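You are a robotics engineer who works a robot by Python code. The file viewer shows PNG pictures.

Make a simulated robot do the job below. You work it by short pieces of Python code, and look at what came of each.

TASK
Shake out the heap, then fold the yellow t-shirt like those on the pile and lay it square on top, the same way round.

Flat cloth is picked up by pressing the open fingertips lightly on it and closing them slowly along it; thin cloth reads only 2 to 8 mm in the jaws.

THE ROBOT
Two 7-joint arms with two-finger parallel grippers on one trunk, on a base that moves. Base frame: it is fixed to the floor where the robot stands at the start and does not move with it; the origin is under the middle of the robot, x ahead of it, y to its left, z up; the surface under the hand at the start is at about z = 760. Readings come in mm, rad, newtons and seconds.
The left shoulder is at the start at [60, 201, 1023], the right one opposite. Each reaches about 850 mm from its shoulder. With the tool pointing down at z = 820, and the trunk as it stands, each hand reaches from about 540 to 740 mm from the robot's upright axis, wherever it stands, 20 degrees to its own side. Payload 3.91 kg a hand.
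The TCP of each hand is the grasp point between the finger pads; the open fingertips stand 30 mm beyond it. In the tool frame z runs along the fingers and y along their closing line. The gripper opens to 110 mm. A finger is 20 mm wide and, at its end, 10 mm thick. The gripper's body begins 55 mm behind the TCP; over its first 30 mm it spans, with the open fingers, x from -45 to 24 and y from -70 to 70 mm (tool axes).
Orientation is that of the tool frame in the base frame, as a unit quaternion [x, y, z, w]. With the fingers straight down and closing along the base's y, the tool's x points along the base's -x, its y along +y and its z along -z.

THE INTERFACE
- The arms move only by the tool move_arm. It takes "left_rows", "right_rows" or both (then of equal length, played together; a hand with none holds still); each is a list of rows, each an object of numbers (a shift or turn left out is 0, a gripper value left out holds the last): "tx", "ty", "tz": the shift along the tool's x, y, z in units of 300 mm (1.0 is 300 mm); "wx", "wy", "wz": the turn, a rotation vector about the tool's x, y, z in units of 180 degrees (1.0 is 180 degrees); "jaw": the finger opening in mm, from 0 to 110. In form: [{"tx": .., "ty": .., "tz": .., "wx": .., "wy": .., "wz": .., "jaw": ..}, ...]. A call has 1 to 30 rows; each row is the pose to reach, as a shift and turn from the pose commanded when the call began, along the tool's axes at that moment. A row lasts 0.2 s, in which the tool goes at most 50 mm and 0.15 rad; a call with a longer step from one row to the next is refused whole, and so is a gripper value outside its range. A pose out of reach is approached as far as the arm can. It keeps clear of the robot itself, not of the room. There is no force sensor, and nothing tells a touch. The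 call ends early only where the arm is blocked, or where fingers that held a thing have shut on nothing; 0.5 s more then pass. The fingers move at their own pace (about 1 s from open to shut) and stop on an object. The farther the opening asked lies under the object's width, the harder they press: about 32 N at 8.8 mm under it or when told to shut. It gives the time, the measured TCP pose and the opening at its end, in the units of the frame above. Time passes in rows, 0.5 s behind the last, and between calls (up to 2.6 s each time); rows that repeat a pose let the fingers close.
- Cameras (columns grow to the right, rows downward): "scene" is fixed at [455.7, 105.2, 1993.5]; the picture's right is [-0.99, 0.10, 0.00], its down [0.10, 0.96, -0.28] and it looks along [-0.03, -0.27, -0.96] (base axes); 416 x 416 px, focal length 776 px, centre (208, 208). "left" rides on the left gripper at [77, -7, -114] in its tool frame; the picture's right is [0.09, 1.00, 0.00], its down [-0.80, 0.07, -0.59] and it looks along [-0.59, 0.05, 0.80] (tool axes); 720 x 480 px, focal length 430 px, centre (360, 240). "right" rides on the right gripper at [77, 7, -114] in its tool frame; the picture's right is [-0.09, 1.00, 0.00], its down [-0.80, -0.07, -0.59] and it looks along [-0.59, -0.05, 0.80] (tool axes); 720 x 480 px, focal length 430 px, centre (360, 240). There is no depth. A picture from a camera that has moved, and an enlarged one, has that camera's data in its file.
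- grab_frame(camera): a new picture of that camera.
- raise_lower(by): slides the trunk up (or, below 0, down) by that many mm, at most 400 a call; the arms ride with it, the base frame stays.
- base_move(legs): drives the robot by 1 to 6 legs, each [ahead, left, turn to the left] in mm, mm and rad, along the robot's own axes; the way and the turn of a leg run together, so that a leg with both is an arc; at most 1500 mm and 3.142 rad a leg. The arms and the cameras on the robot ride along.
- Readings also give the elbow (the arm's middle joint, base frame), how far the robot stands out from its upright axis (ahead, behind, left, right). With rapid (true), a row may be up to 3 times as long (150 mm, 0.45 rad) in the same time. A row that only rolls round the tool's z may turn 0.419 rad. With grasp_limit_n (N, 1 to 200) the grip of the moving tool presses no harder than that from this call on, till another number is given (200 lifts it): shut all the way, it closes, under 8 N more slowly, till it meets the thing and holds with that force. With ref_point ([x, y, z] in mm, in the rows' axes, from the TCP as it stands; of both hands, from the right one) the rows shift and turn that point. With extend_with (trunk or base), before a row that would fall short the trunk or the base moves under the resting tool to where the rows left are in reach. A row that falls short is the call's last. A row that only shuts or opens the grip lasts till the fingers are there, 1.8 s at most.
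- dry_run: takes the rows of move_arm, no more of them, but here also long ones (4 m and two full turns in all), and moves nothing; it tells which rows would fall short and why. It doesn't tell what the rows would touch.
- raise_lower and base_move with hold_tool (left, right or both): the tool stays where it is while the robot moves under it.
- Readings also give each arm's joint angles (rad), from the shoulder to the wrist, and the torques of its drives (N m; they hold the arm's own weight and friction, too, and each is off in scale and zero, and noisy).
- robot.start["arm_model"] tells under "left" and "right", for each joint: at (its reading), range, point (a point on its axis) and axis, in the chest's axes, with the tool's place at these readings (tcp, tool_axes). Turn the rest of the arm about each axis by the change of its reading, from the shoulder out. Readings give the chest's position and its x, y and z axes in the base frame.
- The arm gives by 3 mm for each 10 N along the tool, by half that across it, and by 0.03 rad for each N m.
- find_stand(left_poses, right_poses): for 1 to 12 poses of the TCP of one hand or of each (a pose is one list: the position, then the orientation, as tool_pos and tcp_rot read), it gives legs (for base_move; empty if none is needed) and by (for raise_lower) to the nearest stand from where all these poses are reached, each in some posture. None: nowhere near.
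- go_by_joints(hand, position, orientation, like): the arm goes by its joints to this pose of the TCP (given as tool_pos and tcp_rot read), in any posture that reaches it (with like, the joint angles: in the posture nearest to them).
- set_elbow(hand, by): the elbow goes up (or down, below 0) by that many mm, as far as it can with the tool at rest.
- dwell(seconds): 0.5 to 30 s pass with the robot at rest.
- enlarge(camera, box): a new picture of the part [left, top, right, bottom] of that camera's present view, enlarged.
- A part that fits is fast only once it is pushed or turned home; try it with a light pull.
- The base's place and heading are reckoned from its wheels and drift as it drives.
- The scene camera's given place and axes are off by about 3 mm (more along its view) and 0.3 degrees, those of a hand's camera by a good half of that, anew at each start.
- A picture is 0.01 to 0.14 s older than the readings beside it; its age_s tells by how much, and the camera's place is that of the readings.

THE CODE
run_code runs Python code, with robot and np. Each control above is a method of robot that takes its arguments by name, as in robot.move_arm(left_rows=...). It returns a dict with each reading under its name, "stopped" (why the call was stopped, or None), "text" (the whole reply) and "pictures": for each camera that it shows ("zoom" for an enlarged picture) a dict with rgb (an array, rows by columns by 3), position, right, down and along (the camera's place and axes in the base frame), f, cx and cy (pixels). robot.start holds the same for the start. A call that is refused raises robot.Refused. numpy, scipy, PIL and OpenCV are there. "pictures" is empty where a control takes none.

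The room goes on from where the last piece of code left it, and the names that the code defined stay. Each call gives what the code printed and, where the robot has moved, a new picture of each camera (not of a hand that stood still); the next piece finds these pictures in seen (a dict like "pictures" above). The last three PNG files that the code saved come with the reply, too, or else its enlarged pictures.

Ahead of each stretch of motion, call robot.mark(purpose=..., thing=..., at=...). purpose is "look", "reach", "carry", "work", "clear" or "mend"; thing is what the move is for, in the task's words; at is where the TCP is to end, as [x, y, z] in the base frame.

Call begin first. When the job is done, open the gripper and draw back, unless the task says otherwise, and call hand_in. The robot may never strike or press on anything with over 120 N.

Request:
begin()

```text
The code runs in /workdir/runs/start0.
clock: 0.0
left_tool_pos: [377.5, 5.0, 1119.5]
left_tcp_rot: [0.0, 1.0, 0.0, 0.0]
left_opening: 110.0
left_joint angles: [-0.78, 0.394, -0.059, 1.489, -0.237, 1.497, 0.77]
left_joint torques: [-2.91, -8.68, 1.55, -6.79, 0.03, -0.07, 0.05]
left_elbow: [152.0, 222.0, 1348.1]
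right_tool_pos: [375.0, -377.6, 1087.9]
right_tcp_rot: [0.001, 1.0, 0.001, 0.0]
right_opening: 110.0
right_joint angles: [0.143, 0.031, -0.086, 1.616, -0.342, 1.421, -0.187]
right_joint torques: [-1.81, -6.91, 2.11, -6.01, 0.01, 0.07, 0.01]
right_elbow: [70.0, -319.0, 1340.0]
trunk travel left (down, up): [-467.0, 123.0]
robot x, y, heading: [-1.5, 2.7, -0.002]
stands out: [430.0, 290.0, 300.0, 450.0]
chest position: [1.3, -0.8, 1023.1]
chest axes: [[1.0, 0.0, -0.0013], [0.0, 1.0, 0.0008], [0.0013, -0.0008, 1.0]]
at 0 s; pictures: scene, right, left
```

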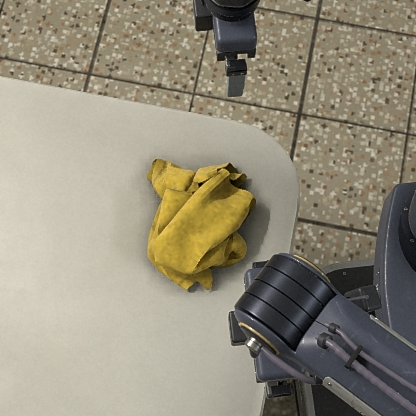

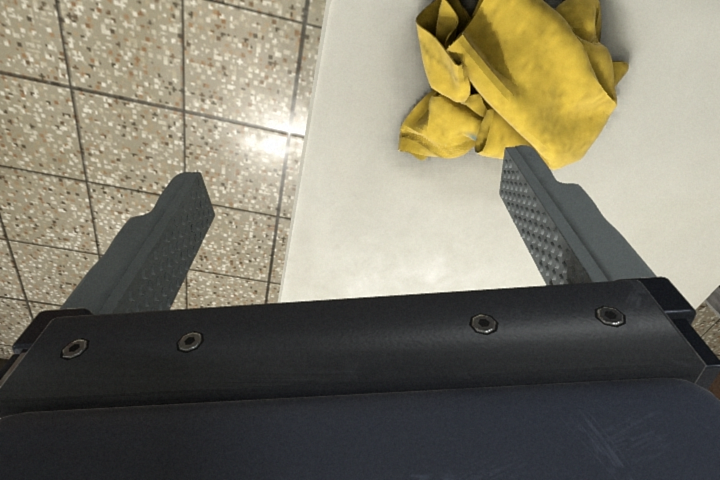

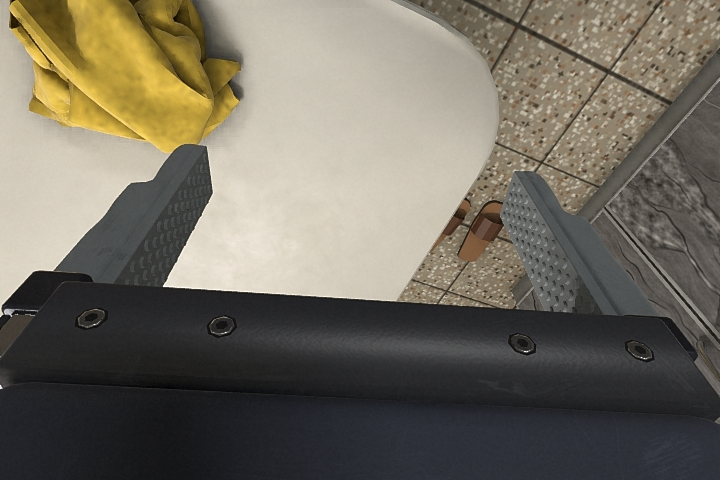

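```python
import json
print(robot.start.keys())
for k,v in robot.start.items():
    if k not in('pictures','text'): print(k, v)
for c,p in robot.start['pictures'].items():
    print(c,{k:(v if k!='rgb' else v.shape) for k,v in p.items()})
r=robot.enlarge(camera='scene',box=[120,130,290,300])
print(r['text'])
print([m for m in dir(robot) if not m.startswith('_')])
```

```text
dict_keys(['stopped', 'text', 'clock', 'left_tool_pos', 'left_tcp_rot', 'left_opening', 'left_joint angles', 'left_joint torques', 'left_elbow', 'right_tool_pos', 'right_tcp_rot', 'right_opening', 'right_joint angles', 'right_joint torques', 'right_elbow', 'trunk travel left (down, up)', 'robot x, y, heading', 'stands out', 'chest position', 'chest axes', 'pictures', 'arm_model'])
stopped None
clock 0.0
left_tool_pos [377.5, 5.0, 1119.5]
left_tcp_rot [0.0, 1.0, 0.0, 0.0]
left_opening 110.0
left_joint angles [-0.78, 0.394, -0.059, 1.489, -0.237, 1.497, 0.77]
left_joint torques [-2.91, -8.68, 1.55, -6.79, 0.03, -0.07, 0.05]
left_elbow [152.0, 222.0, 1348.1]
right_tool_pos [375.0, -377.6, 1087.9]
right_tcp_rot [0.001, 1.0, 0.001, 0.0]
right_opening 110.0
right_joint angles [0.143, 0.031, -0.086, 1.616, -0.342, 1.421, -0.187]
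right_joint torques [-1.81, -6.91, 2.11, -6.01, 0.01, 0.07, 0.01]
right_elbow [70.0, -319.0, 1340.0]
trunk travel left (down, up) [-467.0, 123.0]
robot x, y, heading [-1.5, 2.7, -0.002]
stands out [430.0, 290.0, 300.0, 450.0]
chest position [1.3, -0.8, 1023.1]
chest axes [[1.0, 0.0, -0.0013], [0.0, 1.0, 0.0008], [0.0013, -0.0008, 1.0]]
arm_model {'left': {'at': [-0.78103, 0.39462, -0.05934, 1.48789, -0.23789, 1.49714, 0.76934], 'range': [[-2.25147, 2.25147], [-1.46608, 2.05949], [-2.56563, 2.56563], [0.03491, 2.6529], [-2.86234, 2.86234], [-2.00713, 2.00713], [-3.00197, 3.00197]], 'point': [[58.9, 146.9, -151.0], [58.7, 202.2, 0.1], [86.2, 208.6, 97.5], [150.5, 223.5, 324.7], [222.1, 154.2, 317.6], [374.1, 7.0, 302.5], [374.3, 6.9, 232.5]], 'axis': [[-0.0012, 0.3436, 0.9391], [0.7043, 0.667, -0.2431], [-0.2718, -0.0631, -0.9603], [0.6641, 0.7099, -0.2346], [-0.7166, 0.6939, 0.0711], [0.6957, 0.7184, 0.0004], [-0.0022, 0.0015, 1.0]], 'slides': [False, False, False, False, False, False, False], 'tcp': [374.6, 6.7, 97.5], 'tool_axes': [[-1.0, 0.0, -0.0022], [0.0001, 1.0, -0.0015], [0.0022, -0.0015, -1.0]]}, 'right': {'at': [0.14259, 0.03124, -0.08587, 1.61548, -0.34139, 1.42105, -0.18762], 'range': [[-2.25147, 2.25147], [-1.46608, 2.05949], [-2.56563, 2.56563], [0.03491, 2.6529], [-2.86234, 2.86234], [-2.00713, 2.00713], [-3.00197, 3.00197]], 'point': [[58.9, -145.5, -150.8], [58.7, -200.6, 0.5], [61.7, -235.7, 95.5], [68.7, -317.6, 317.4], [165.7, -336.2, 302.7], [371.8, -375.8, 271.5], [371.9, -375.8, 201.5]], 'axis': [[0.0012, 0.3422, -0.9397], [0.1416, 0.9301, 0.3389], [0.0297, -0.3462, 0.9377], [0.2259, 0.9162, 0.3311], [0.9714, -0.1864, -0.1472], [0.1884, 0.9821, -0.0001], [0.002, -0.0005, -1.0]], 'slides': [False, False, False, False, False, False, False], 'tcp': [372.2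, -375.9, 66.5], 'tool_axes': [[-1.0, 0.0019, -0.002], [0.0019, 1.0, -0.0005], [0.002, -0.0005, -1.0]]}}
scene {'position': array([ 455.7,  105.2, 1993.5]), 'right': array([-0.9948,  0.1022,  0.    ]), 'down': array([ 0.0983,  0.956 , -0.2763]), 'along': array([-0.0282, -0.2748, -0.9611]), 'f': 776.3, 'cx': 208.0, 'cy': 208.0, 'age_s': 0.13, 'rgb': (416, 416, 3)}
right {'position': array([ 297.6, -370.3, 1202.4]), 'right': array([8.93e-02, 9.96e-01, 3.00e-04]), 'down': array([ 0.8016, -0.0721,  0.5935]), 'along': array([ 0.5911, -0.0528, -0.8049]), 'f': 430.0, 'cx': 360.0, 'cy': 240.0, 'age_s': 0.119, 'rgb': (480, 720, 3)}
left {'position': array([ 300.5,   -2.1, 1233.9]), 'right': array([-8.830e-02,  9.961e-01, -5.000e-04]), 'down': array([0.8017, 0.0715, 0.5936]), 'along': array([ 0.5914,  0.052 , -0.8048]), 'f': 430.0, 'cx': 360.0, 'cy': 240.0, 'age_s': 0.13, 'rgb': (480, 720, 3)}
2.45 times; it has an f, cx and cy of its own
['Refused', 'start']
at 0 s; pictures: 002_zoom.png
```

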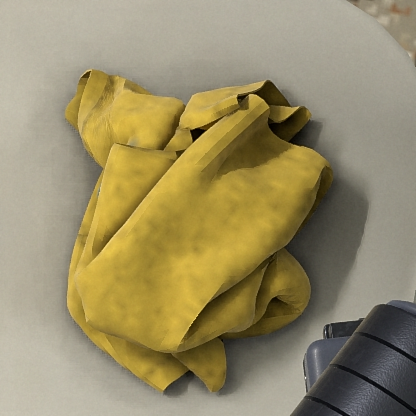

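```python
import cv2
from PIL import Image
from scipy.spatial.transform import Rotation as Rot
def ray(p,u,v):
    return np.array(p['along'])+np.array(p['right'])*(u-p['cx'])/p['f']+np.array(p['down'])*(v-p['cy'])/p['f']
def bp(p,u,v,z=760):
    d=ray(p,u,v); o=np.array(p['position']); return o+d*(z-o[2])/d[2]
def proj(p,X):
    d=np.asarray(X,float)-np.array(p['position'])
    w=d@np.array(p['along'])
    return np.stack([p['cx']+p['f']*(d@np.array(p['right']))/w, p['cy']+p['f']*(d@np.array(p['down']))/w],-1)
def ortho(p,x0,x1,y0,y1,z=760,s=1.0,grid=100):
    # picture: up = +x, left = +y
    H=int((x1-x0)*s);W=int((y1-y0)*s)
    xs=x1-(np.arange(H)+.5)/s; ys=y1-(np.arange(W)+.5)/s
    X,Y=np.meshgrid(xs,ys,indexing='ij')
    P=np.stack([X,Y,np.full_like(X,z)],-1)
    uv=proj(p,P); w=(P-np.array(p['position']))@np.array(p['along'])
    uv[w<=0]=-100
    im=cv2.remap(np.ascontiguousarray(p['rgb']),(uv[...,0]-.5).astype('f4'),(uv[...,1]-.5).astype('f4'),cv2.INTER_CUBIC)
    if grid:
        im=im.copy()
        for x in range(int(np.ceil(x0/grid)*grid),int(x1)+1,grid):
            r=int((x1-x)*s); ov=im.copy(); cv2.line(ov,(0,r),(W,r),(0,0,255),1); im=cv2.addWeighted(ov,.35,im,.65,0); cv2.putText(im,str(x),(2,r-2),0,.4,(255,0,0),1)
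        for y in range(int(np.ceil(y0/grid)*grid),int(y1)+1,grid):
            c=int((y1-y)*s); ov=im.copy(); cv2.line(ov,(c,0),(c,H),(0,0,255),1); im=cv2.addWeighted(ov,.35,im,.65,0); cv2.putText(im,str(y),(c+2,12),0,.4,(255,0,0),1)
    return im
def save(im,n): Image.fromarray(np.asarray(im).astype('u1')).save(n)
P0=robot.start['pictures']
ims=[ortho(P0[c],100,1100,-700,500,s=0.6) for c in('scene','left','right')]
for im,c in zip(ims,('scene','left','right')): save(im,'o_%s.png'%c)
```

```text
at 0 s; pictures: o_scene.png, o_left.png, o_right.png
```

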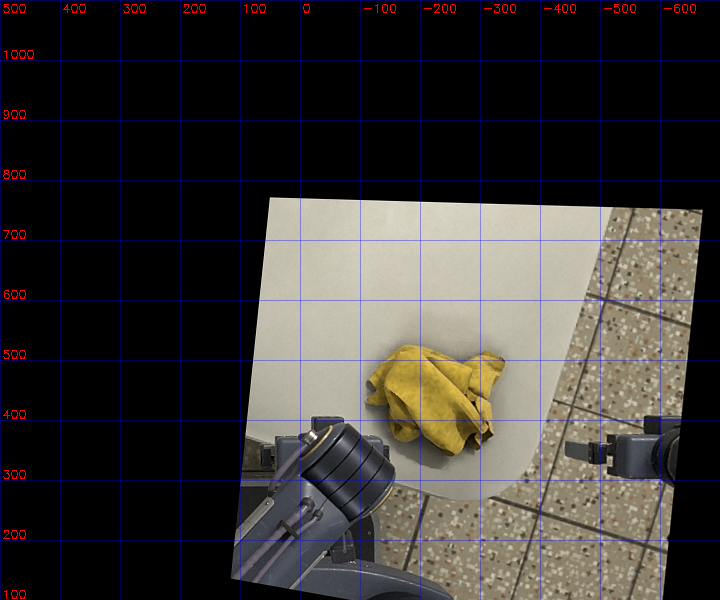

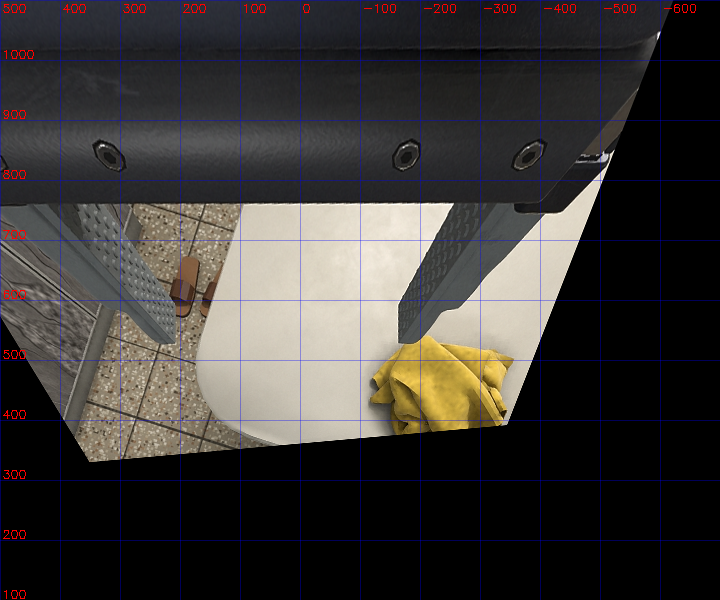

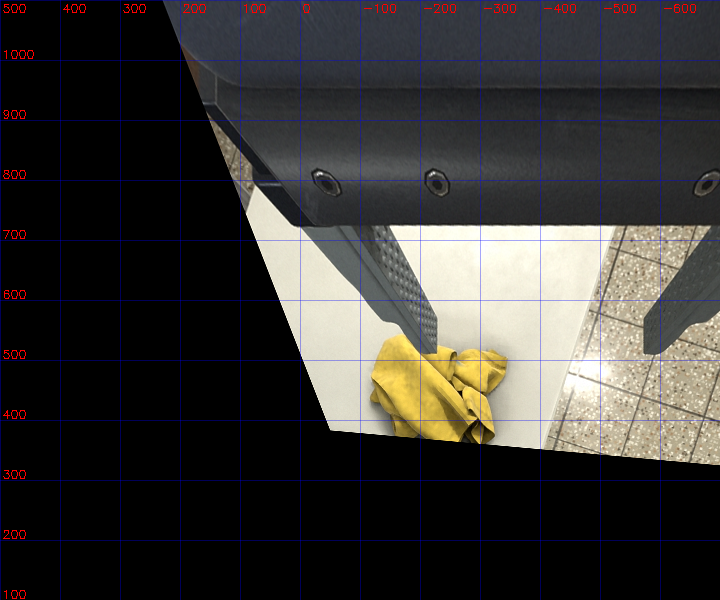

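```python
from scipy.spatial.transform import Slerp
R0=Rot.from_quat([0,1,0,0])
def ori(yaw=0,pitch=0,roll=0,spin=0):
    # yaw about base z; pitch>0 tips fingers forward; roll>0 tips the fingers to the left; spin about the finger axis (ccw from above)
    return Rot.from_euler('z',yaw,degrees=True)*Rot.from_euler('y',-pitch,degrees=True)*Rot.from_euler('x',roll,degrees=True)*Rot.from_euler('z',spin,degrees=True)*R0
S={'last':robot.start}
CMD={h:(np.array(robot.start[h+'_tool_pos'],float),Rot.from_quat(robot.start[h+'_tcp_rot'])) for h in('left','right')}
JAW={'left':110.,'right':110.}
def meas(h,r=None):
    r=r or S['last']; return np.array(r[h+'_tool_pos'],float),Rot.from_quat(r[h+'_tcp_rot'])
def sync(r,force=False):
    S['last']=r
    for h in('left','right'):
        p,R=meas(h,r)
        if force or np.linalg.norm(p-CMD[h][0])>8 or (R*CMD[h][1].inv()).magnitude()>0.06:
            if not force: print('resync',h,np.round(p-CMD[h][0],1),round((R*CMD[h][1].inv()).magnitude(),3))
            CMD[h]=(p,R)
def torow(h,p,R,jaw=None,base=None):
    p0,Rr=base or CMD[h]
    t=Rr.inv().apply(np.asarray(p,float)-p0)/300; w=(Rr.inv()*R).as_rotvec()/np.pi
    d=dict(tx=float(t[0]),ty=float(t[1]),tz=float(t[2]),wx=float(w[0]),wy=float(w[1]),wz=float(w[2]))
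    if jaw is not None: d['jaw']=float(jaw)
    return d
def show(r):
    print('t',r['clock'],'stopped',r['stopped'])
    for h in('left','right'):
        print(' ',h,r[h+'_tool_pos'],r[h+'_tcp_rot'],'open',r[h+'_opening'],'q',r[h+'_joint angles'],'elb',r[h+'_elbow'])
    print('  base',r['robot x, y, heading'],'chest',r['chest position'])
def play(L=None,R=None,dry=False,quiet=False,**kw):
    # L,R: lists of (p,Rot,jaw)
    n=max(len(L or []),len(R or []))
    seq={h:(list(s)+[s[-1]]*(n-len(s))) for h,s in(('left',L),('right',R)) if s}
    r=None
    for i in range(0,n,30):
        a={h+'_rows':[torow(h,*x) for x in s[i:i+30]] for h,s in seq.items()}
        if dry:
            r=robot.dry_run(**a); print(r['text']); continue
        r=robot.move_arm(**a,**kw)
        for h,s in seq.items():
            x=s[i:i+30][-1]; CMD[h]=(np.array(x[0],float),x[1])
            js=[y[2] for y in s[i:i+30] if y[2] is not None]
            if js: JAW[h]=js[-1]
        sync(r)
        if r['stopped']: print(r['text']); break
    if not dry and not quiet: show(r)
    return r
def path(h,wps,v=45,w=0.135,n=None,start=None,smooth=0,ease=True):
    # wps: list of (p,R or None,jaw or None); returns evenly stepped rows; smooth = corner radius
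    p0,Rr=start or CMD[h]
    P=[np.array(p0,float)];Rs=[Rr];J=[None]
    for x in wps:
        P.append(np.array(x[0],float));Rs.append(x[1] if x[1] is not None else Rs[-1]);J.append(x[2] if len(x)>2 else None)
    c=[0]
    for i in range(1,len(P)):
        c.append(c[-1]+max(np.linalg.norm(P[i]-P[i-1])/v,(Rs[i]*Rs[i-1].inv()).magnitude()/w,1e-3))
    c=np.array(c); T=c[-1]; P=np.array(P)
    sl=Slerp(c,Rot.concatenate(Rs))
    N=n or int(np.ceil(T+(1 if ease else 0)-1e-6))
    if ease and N>=3:
        wt=np.ones(N); wt[0]=.55; wt[-1]=.45
    else: wt=np.ones(N)
    ts=np.cumsum(wt)/wt.sum()*T
    out=[]
    for t in ts:
        t=min(t,T)
        k=min(smooth/v,t,T-t)
        tt=np.linspace(t-k,t+k,9)
        p=np.array([np.interp(tt,c,P[:,j]).mean() for j in range(3)])
        i=min(int(np.searchsorted(c,t-1e-9)),len(J)-1)
        out.append((p,sl(t),J[max(i,1)]))
    return out
def path2(wl,wr,**kw):
    n=max(len(path('left',wl,**kw)),len(path('right',wr,**kw)))
    return path('left',wl,n=n,**kw),path('right',wr,n=n,**kw)
def hold(x,n,jaw=None): return [(x[0],x[1],jaw if jaw is not None else x[2])]*n
def mark(p,t,at): robot.mark(purpose=p,thing=t,at=[float(v) for v in at])
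tgt=[480,-20,1150]
mark('look','the pile',tgt)
r=play(L=path('left',[(tgt,ori(-17,28))]))
```

```text
t 2.4 stopped None
  left [479.1, -19.0, 1150.8] [0.142, 0.96, -0.034, 0.239] open 110.0 q [-0.756, 0.407, -0.047, 1.443, -0.48, 1.094, 0.52] elb [157.0, 222.0, 1346.0]
  right [375.2, -377.3, 1088.0] [0.001, 1.0, 0.001, -0.001] open 110.0 q [0.141, 0.031, -0.086, 1.614, -0.34, 1.422, -0.187] elb [71.0, -319.0, 1340.0]
  base [-1.5, 2.7, -0.002] chest [1.3, -0.8, 1023.1]
at 2 s; pictures: scene, left
```

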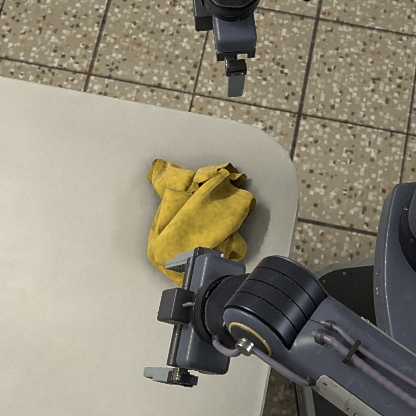

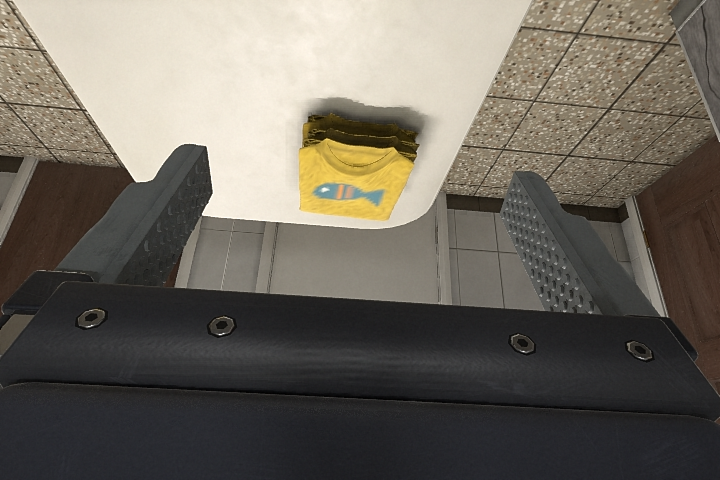

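```python
P1=dict(seen)
r=robot.enlarge(camera='left',box=[270,90,450,240])
Z1=r['pictures']['zoom']; print(Z1['rgb'].shape)
save(Z1['rgb'][::-1,::-1],'z.png')
save(ortho(P1['left'],500,1600,-800,300,s=0.8),'o.png')
save(ortho(Z1,850,1300,-350,100,z=820,s=2,grid=50),'o2.png')
```

```text
(480, 720, 3)
at 2 s; pictures: z.png, o.png, o2.png
```

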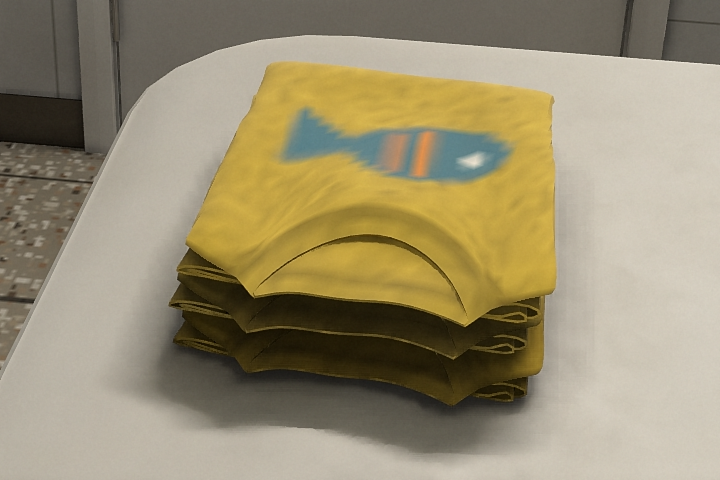

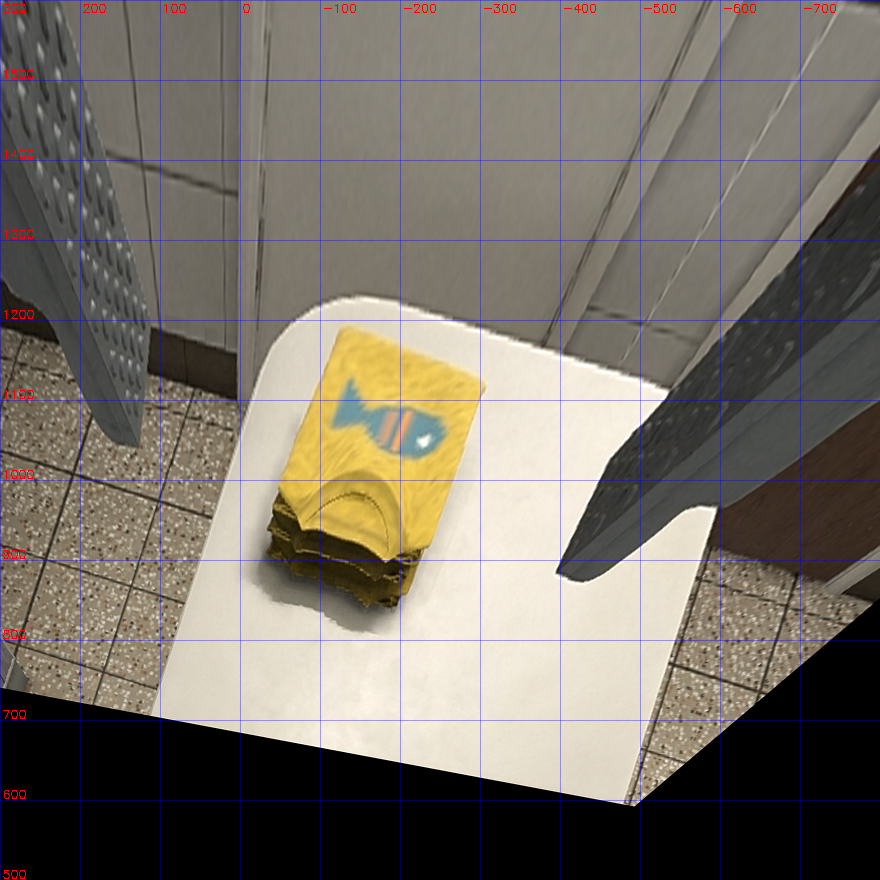

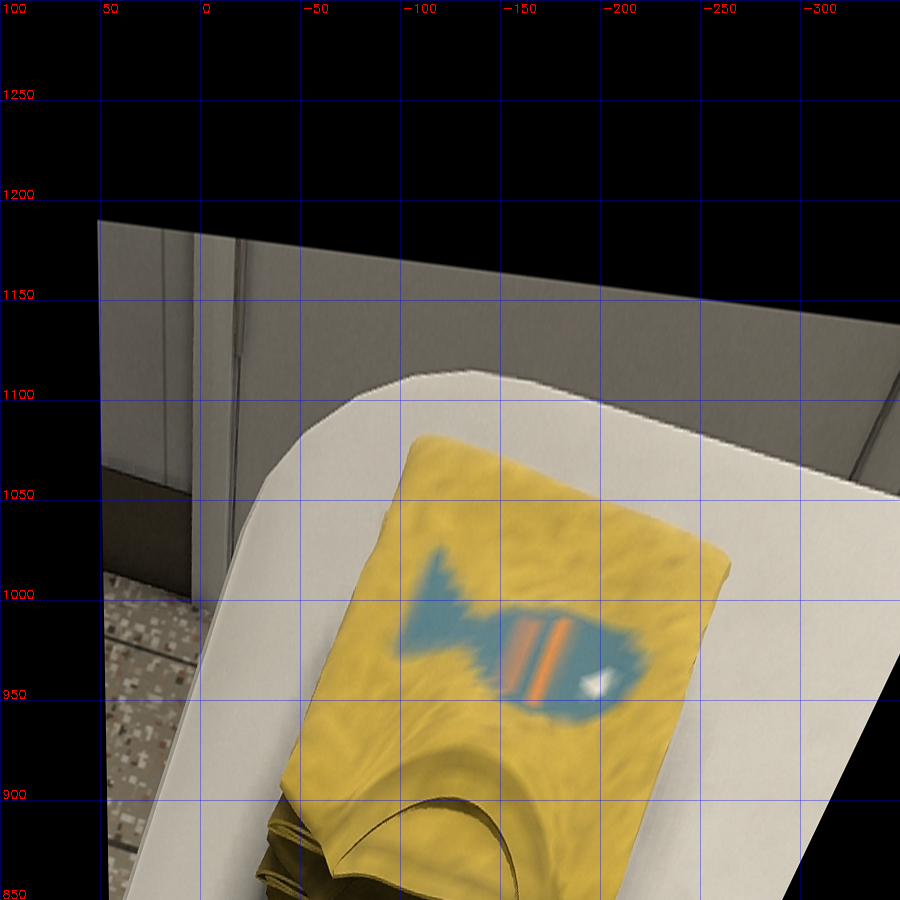

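```python
print(S['last']['clock'])
a=ortho(P0['left'],-200,3000,-1800,1600,z=0,s=0.25,grid=500)
b=ortho(P1['left'],-200,3000,-1800,1600,z=0,s=0.25,grid=500)
c=ortho(P0['right'],-200,3000,-1800,1600,z=0,s=0.25,grid=500)
save(a,'f1.png');save(b,'f2.png');save(c,'f3.png')
```

```text
2.4
at 2 s; pictures: f1.png, f2.png, f3.png
```

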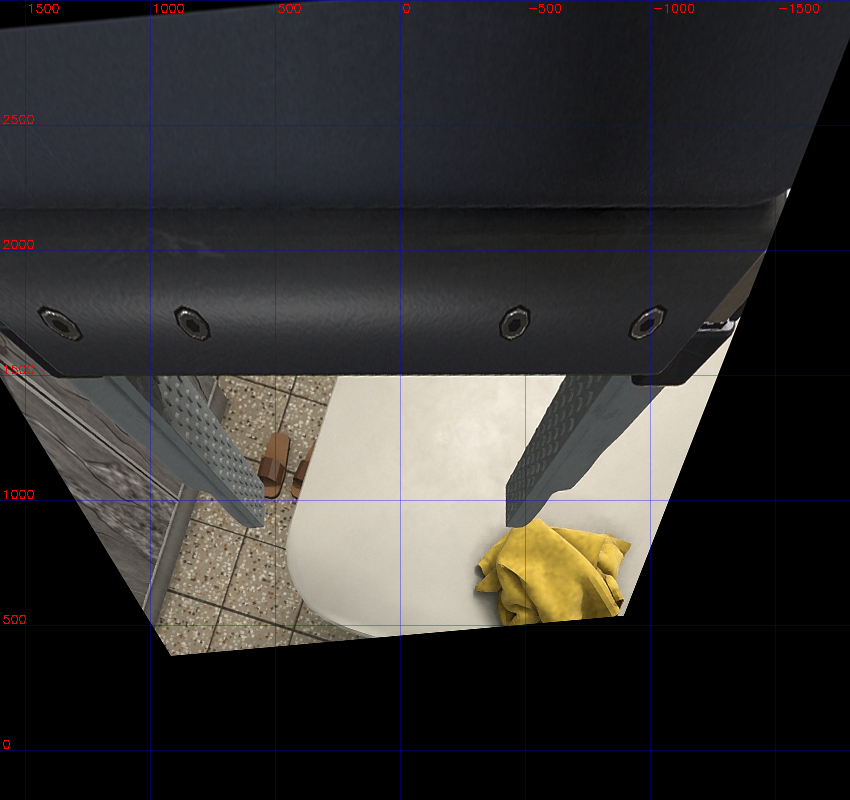

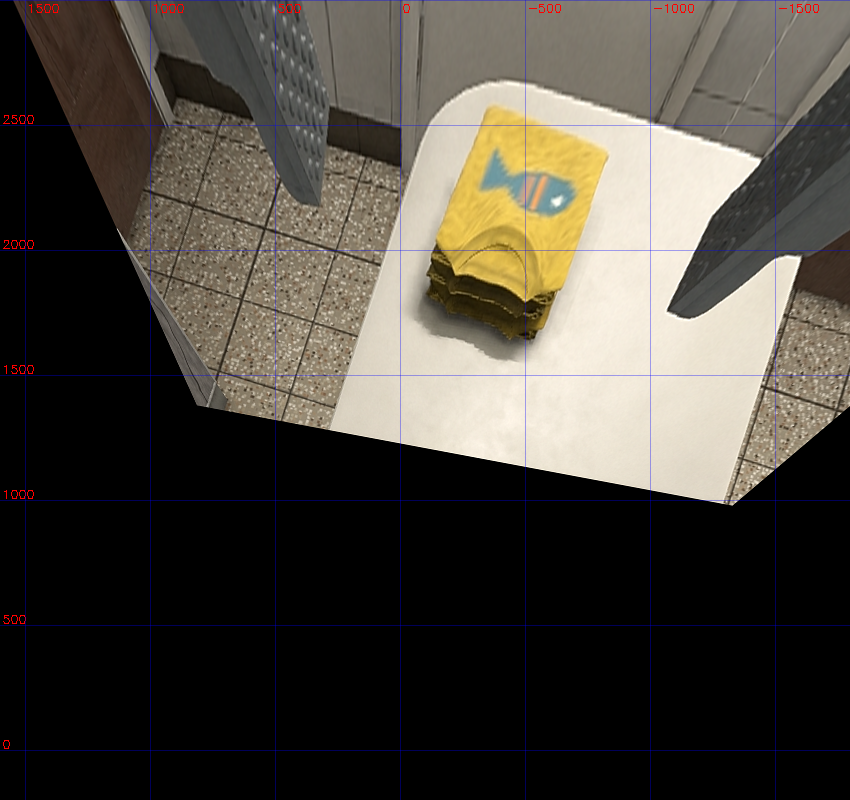

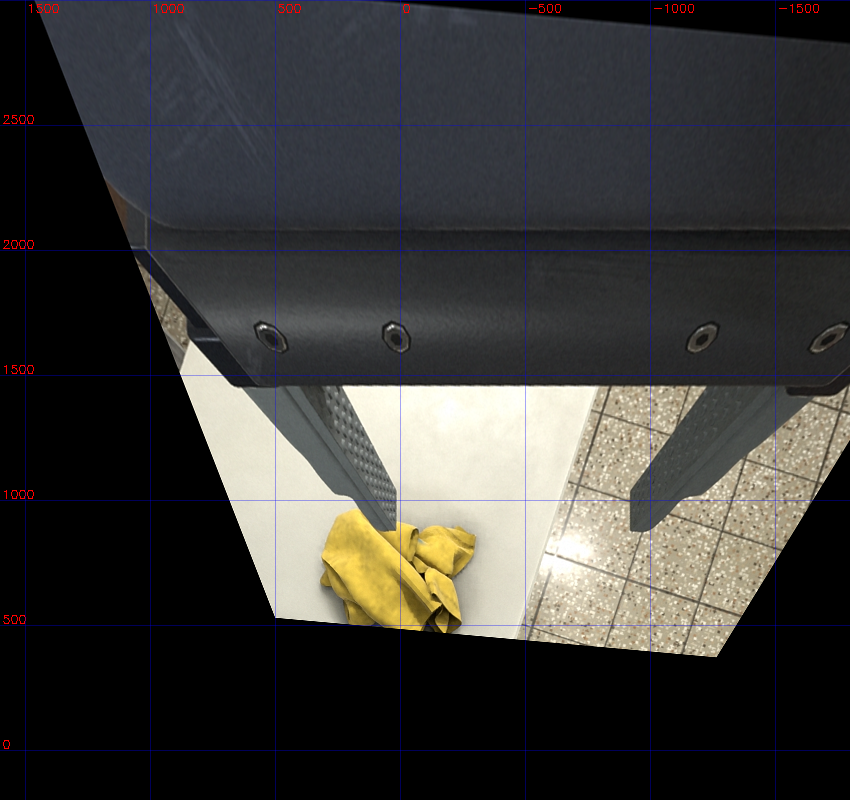

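```python
def zoom(cam,box,name=None,flip=False,scale=1):
    z=robot.enlarge(camera=cam,box=[int(b) for b in box])['pictures']['zoom']
    if name:
        im=z['rgb'][::-1,::-1] if flip else z['rgb']
        if scale!=1: im=cv2.resize(np.ascontiguousarray(im),None,fx=scale,fy=scale,interpolation=cv2.INTER_CUBIC)
        save(im,name)
    return z
def mosaic(cam,box,tile,name=None):
    # sharp large picture from several enlargements; returns a picture dict
    l,t,r_,b=box; tw,th=tile
    rows=[];z0=None
    for y in range(t,b,th):
        row=[]
        for x in range(l,r_,tw):
            z=robot.enlarge(camera=cam,box=[x,y,x+tw,y+th])['pictures']['zoom']
            if z0 is None: z0=z
            row.append(z['rgb'])
        rows.append(np.hstack(row))
    p=dict(z0); p['rgb']=np.vstack(rows)
    if name: save(p['rgb'],name)
    return p
zr=zoom('right',[385,0,640,170],'zr.png',scale=1.5)
ms=mosaic('scene',[130,150,270,290],(70,70),'ms.png')
save(cv2.resize(P0['left']['rgb'][0:170,0:255],None,fx=4,fy=4,interpolation=cv2.INTER_CUBIC),'zl.png')
```

```text
at 2 s; pictures: zr.png, ms.png, zl.png
```

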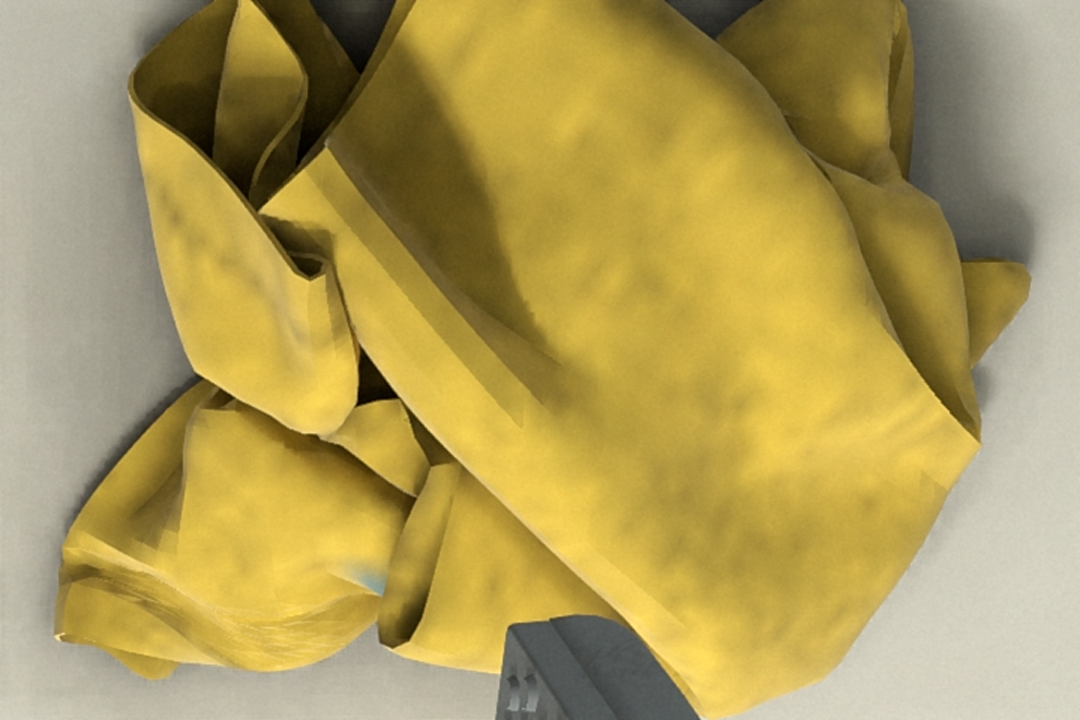

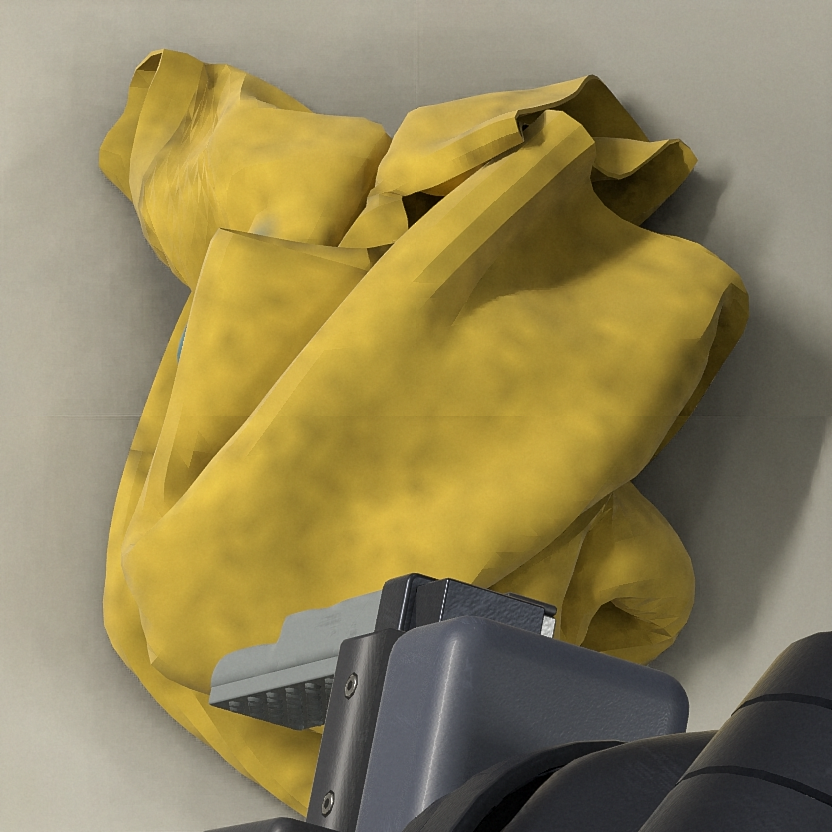

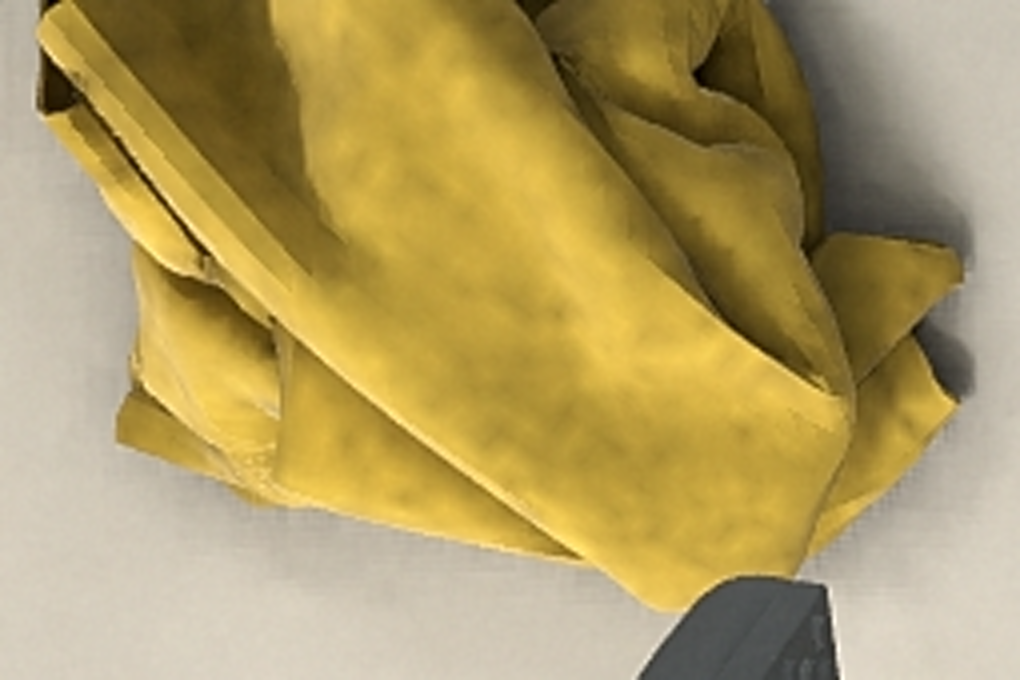

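```python
z=zoom('scene',[236,176,416,416],'zb.png',scale=2)
AM=robot.start['arm_model']
def chest(r=None):
    r=r or S['last']; return np.array(r['chest position'],float),np.array(r['chest axes'],float).T
def fk(h,q,full=False):
    m=AM[h]; Rm=np.eye(3); t=np.zeros(3); pts=[];axs=[]
    for i in range(7):
        a=np.array(m['axis'][i]); a=a/np.linalg.norm(a); p=np.array(m['point'][i])
        pts.append(Rm@p+t); axs.append(Rm@a)
        Ri=Rot.from_rotvec(a*(q[i]-m['at'][i])).as_matrix()
        t=t+Rm@(p-Ri@p); Rm=Rm@Ri
    tcp=Rm@np.array(m['tcp'])+t; Rt=Rm@np.array(m['tool_axes']).T
    return (tcp,Rt,np.array(pts),np.array(axs)) if full else (tcp,Rt)
c,A=chest()
for h in('left','right'):
    p,Rt=fk(h,S['last'][h+'_joint angles']); print(h,A@p+c,S['last'][h+'_tool_pos'],Rot.from_matrix(A@Rt).as_quat().round(3))
# table edges
ps=P0['scene']
def tri(pa,ua,pb,ub):
    o1=np.array(pa['position']);o2=np.array(pb['position']);d1=ray(pa,*ua);d2=ray(pb,*ub)
    x=np.linalg.lstsq(np.c_[d1,-d2],o2-o1,rcond=None)[0]
    a=o1+d1*x[0];b=o2+d2*x[1]
    return ((a+b)/2).round(1),round(np.linalg.norm(a-b),1)
print('neck', tri(ms,(160,52),zr,(62/1.5,635/1.5)))
print('blue', tri(ms,(265,228),zr,(370/1.5,580/1.5)))
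print('cuff corner', tri(ms,(590,77),zr,(130/1.5,82/1.5)))
print('flap corner', tri(ms,(220,230),zr,(385/1.5,645/1.5)))
print('shoulder', tri(ms,(385,130),zr,(195/1.5,410/1.5)))
print('sleeve', tri(ms,(410,108),zr,(198/1.5,372/1.5)))
print('top', tri(ms,(125,545),zr,(705/1.5,716/1.5)))
for u,v in[(0,77),(100,95),(230,119),(296,230),(292,250),(268,385),(262,410)]: print(bp(ps,u,v).round())
print(robot.dry_run(left_rows=[torow('left',[350,100,790],ori(0))])['text'])
print(robot.dry_run(right_rows=[torow('right',[480,-320,790],ori(0))])['text'])
```

```text
left [ 477.33475832  -18.62959456 1151.43291931] [479.1, -19.0, 1150.8] [ 0.142  0.96  -0.035  0.239]
right [ 373.93842359 -376.25855512 1089.51721118] [375.2, -377.3, 1088.0] [0.001 1.    0.001 0.001]
neck (array([ 498. , -342.4,  765.4]), np.float64(5.7))
blue (array([ 472.6, -274.2,  805.2]), np.float64(4.7))
cuff corner (array([ 375.1, -324.1,  753.9]), np.float64(0.7))
flap corner (array([ 484.6, -272. ,  814.7]), np.float64(4.8))
shoulder (array([ 438.4, -309.7,  775.5]), np.float64(7.9))
sleeve (array([ 429.3, -311.4,  782.8]), np.float64(3.3))
top (array([ 517.1, -190.5,  802.3]), np.float64(3.2))
[ 755. -520.  760.]
[ 584. -468.  760.]
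[ 366. -401.  760.]
[ 280. -195.  760.]
[ 291. -163.  760.]
[356.  46. 760.]
[370.  83. 760.]
every row is in reach
every row is in reach
at 2 s; pictures: scene, zb.png
```

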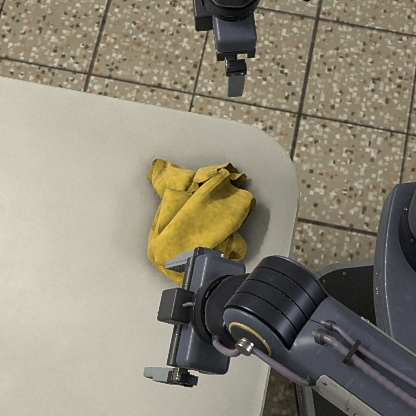

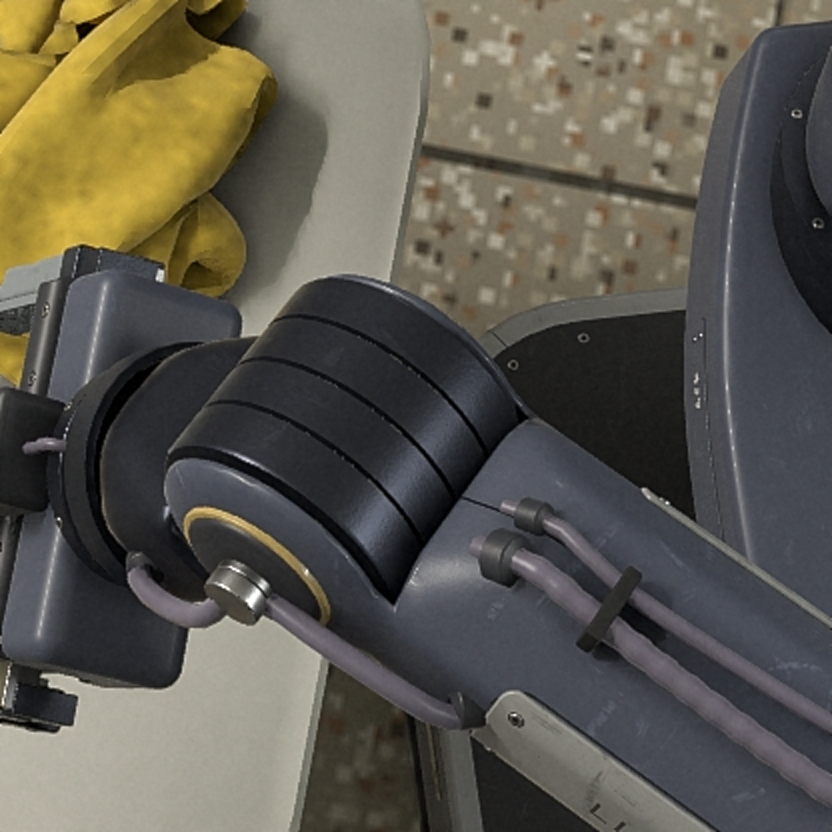

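```python
TA=np.radians(-16.7); ES=np.array([np.cos(TA),np.sin(TA),0]); ET=np.array([-np.sin(TA),np.cos(TA),0])
def W(s,t,z): return ES*s+ET*t+np.array([0,0,z])
def ST(p): return np.array([np.dot(p[:2],ES[:2]),np.dot(p[:2],ET[:2]),p[2]]).round(1)
def pose(p,R): return [float(v) for v in list(p)+list(R.as_quat())]
for pit in(30,60,80):
    L=[pose(W(1050,122+65,1030),ori(-21,pit,0,90)),pose(W(860,137+65,850),ori(-21,60,0,90))]
    R=[pose(W(1050,122-65,1030),ori(-21,pit,0,90)),pose(W(860,137-65,850),ori(-21,60,0,90))]
    r=robot.find_stand(left_poses=L,right_poses=R); print(pit,r['text'])
L=[pose(W(780,130,790),ori(-17,0,0,0)),pose(W(380,130,790),ori(-17,0,0,0))]
R=[pose(W(780,-150,790),ori(-17,0,0,0)),pose(W(380,-150,790),ori(-17,0,0,0))]
print(robot.find_stand(left_poses=L,right_poses=R)['text'])
for z in(100,200,300,400): print(z,bp(z_:=ps,326,332,z).round(),bp(ps,345,248,z).round(),bp(ps,383,239,z).round())
for z in(700,800,900,1000): print(z,bp(ps,384,260,z).round(),bp(ps,400,183,z).round())
```

```text
30 legs: [[675.0, -450.0, 0.0], [0.0, 0.0, 1.047]]
by: 100.0
60 legs: [[675.0, 375.0, 0.0], [0.0, 0.0, -1.047]]
by: 100.0
80 legs: [[675.0, 375.0, 0.0], [0.0, 0.0, -1.047]]
by: 100.0
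legs: [[525.0, -600.0, 0.0], [0.0, 0.0, 1.047]]
by: 100.0
100 [147. -96. 100.] [  70. -298.  100.] [ -28. -311.  100.]
200 [164. -85. 200.] [  90. -276.  200.] [  -3. -289.  200.]
300 [180. -74. 300.] [ 111. -255.  300.] [  23. -267.  300.]
400 [196. -64. 400.] [ 131. -234.  400.] [  48. -245.  400.]
700 [ 129. -143.  700.] [  79. -276.  700.]
800 [ 155. -123.  800.] [ 108. -246.  800.]
900 [ 180. -104.  900.] [ 137. -217.  900.]
1000 [ 205.  -85. 1000.] [ 166. -187. 1000.]
at 2 s; pictures: scene
```

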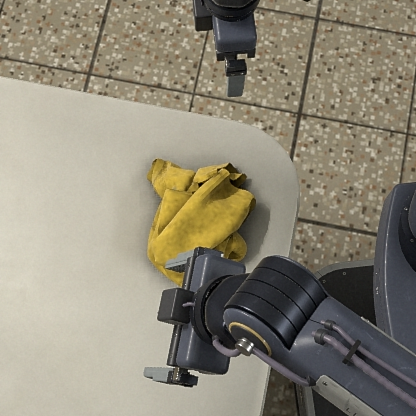

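```python
Pb=dict(scene=robot.grab_frame(camera='scene')['pictures']['scene'])
zc0=zoom('scene',[346,170,416,290])
mark('reach','the yellow t-shirt',[515,-195,1150])
r=robot.base_move(legs=[[66,-30,-0.290]])
sync(r,True); show(r); print(r['text'])
```

```text
t 4.0 stopped None
  left [513.1, -191.7, 1150.4] [0.276, 0.931, -0.068, 0.231] open 110.0 q [-0.756, 0.407, -0.047, 1.442, -0.48, 1.094, 0.52] elb [272.0, 130.0, 1346.0]
  right [312.5, -506.2, 1087.8] [0.144, 0.99, 0.001, -0.001] open 110.0 q [0.141, 0.033, -0.086, 1.614, -0.34, 1.422, -0.187] elb [37.0, -364.0, 1340.0]
  base [56.3, -37.3, -0.285] chest [59.8, -39.6, 1023.1]
clock: 4.0
left_tool_pos: [513.1, -191.7, 1150.4]
left_tcp_rot: [0.276, 0.931, -0.068, 0.231]
left_opening: 110.0
left_joint angles: [-0.756, 0.407, -0.047, 1.442, -0.48, 1.094, 0.52]
left_joint torques: [-3.12, -9.26, 1.6, -7.32, -0.2, -0.53, 0.02]
left_elbow: [272.0, 130.0, 1346.0]
right_tool_pos: [312.5, -506.2, 1087.8]
right_tcp_rot: [0.144, 0.99, 0.001, -0.001]
right_opening: 110.0
right_joint angles: [0.141, 0.033, -0.086, 1.614, -0.34, 1.422, -0.187]
right_joint torques: [-1.6, -6.75, 2.0, -6.17, 0.0, 0.11, -0.01]
right_elbow: [37.0, -364.0, 1340.0]
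trunk travel left (down, up): [-467.0, 123.0]
robot x, y, heading: [56.3, -37.3, -0.285]
stands out: [520.0, 290.0, 300.0, 450.0]
chest position: [59.8, -39.6, 1023.1]
chest axes: [[0.9595, -0.2816, -0.0015], [0.2816, 0.9595, 0.0009], [0.0012, -0.0013, 1.0]]
at 4 s; pictures: scene, right, left, 021_zoom.png
```

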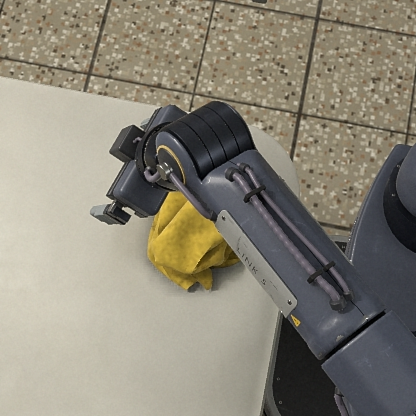

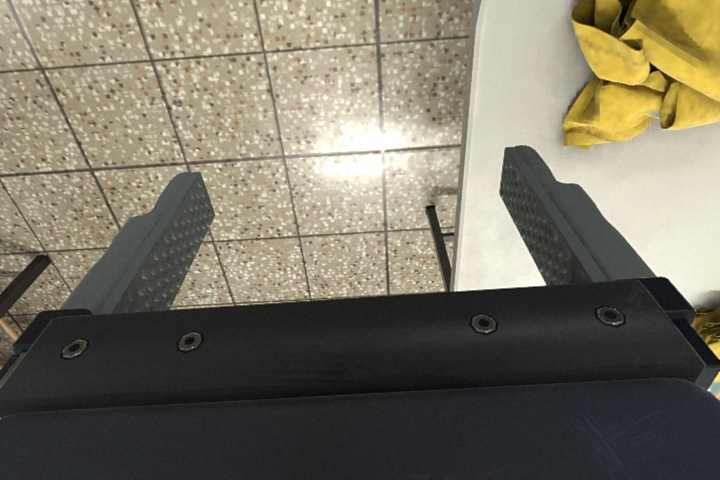

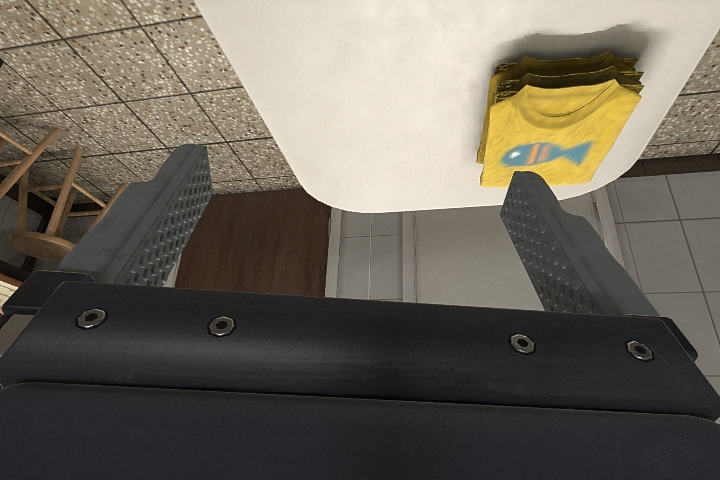

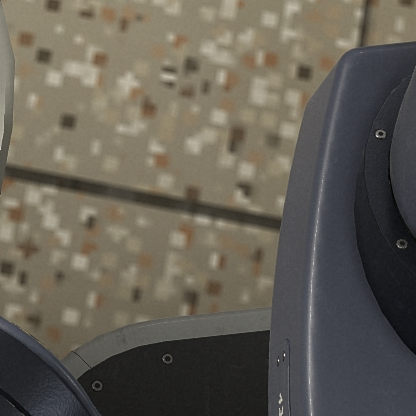

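```python
P2=dict(seen)
Z2=zoom('left',[440,30,680,190],'z2.png')
zr2=zoom('right',[510,10,720,150],'zr2.png',scale=1.5)
zc1=zoom('scene',[316,130,416,280],'zc1.png',scale=2)
```

```text
at 4 s; pictures: z2.png, zr2.png, zc1.png
```

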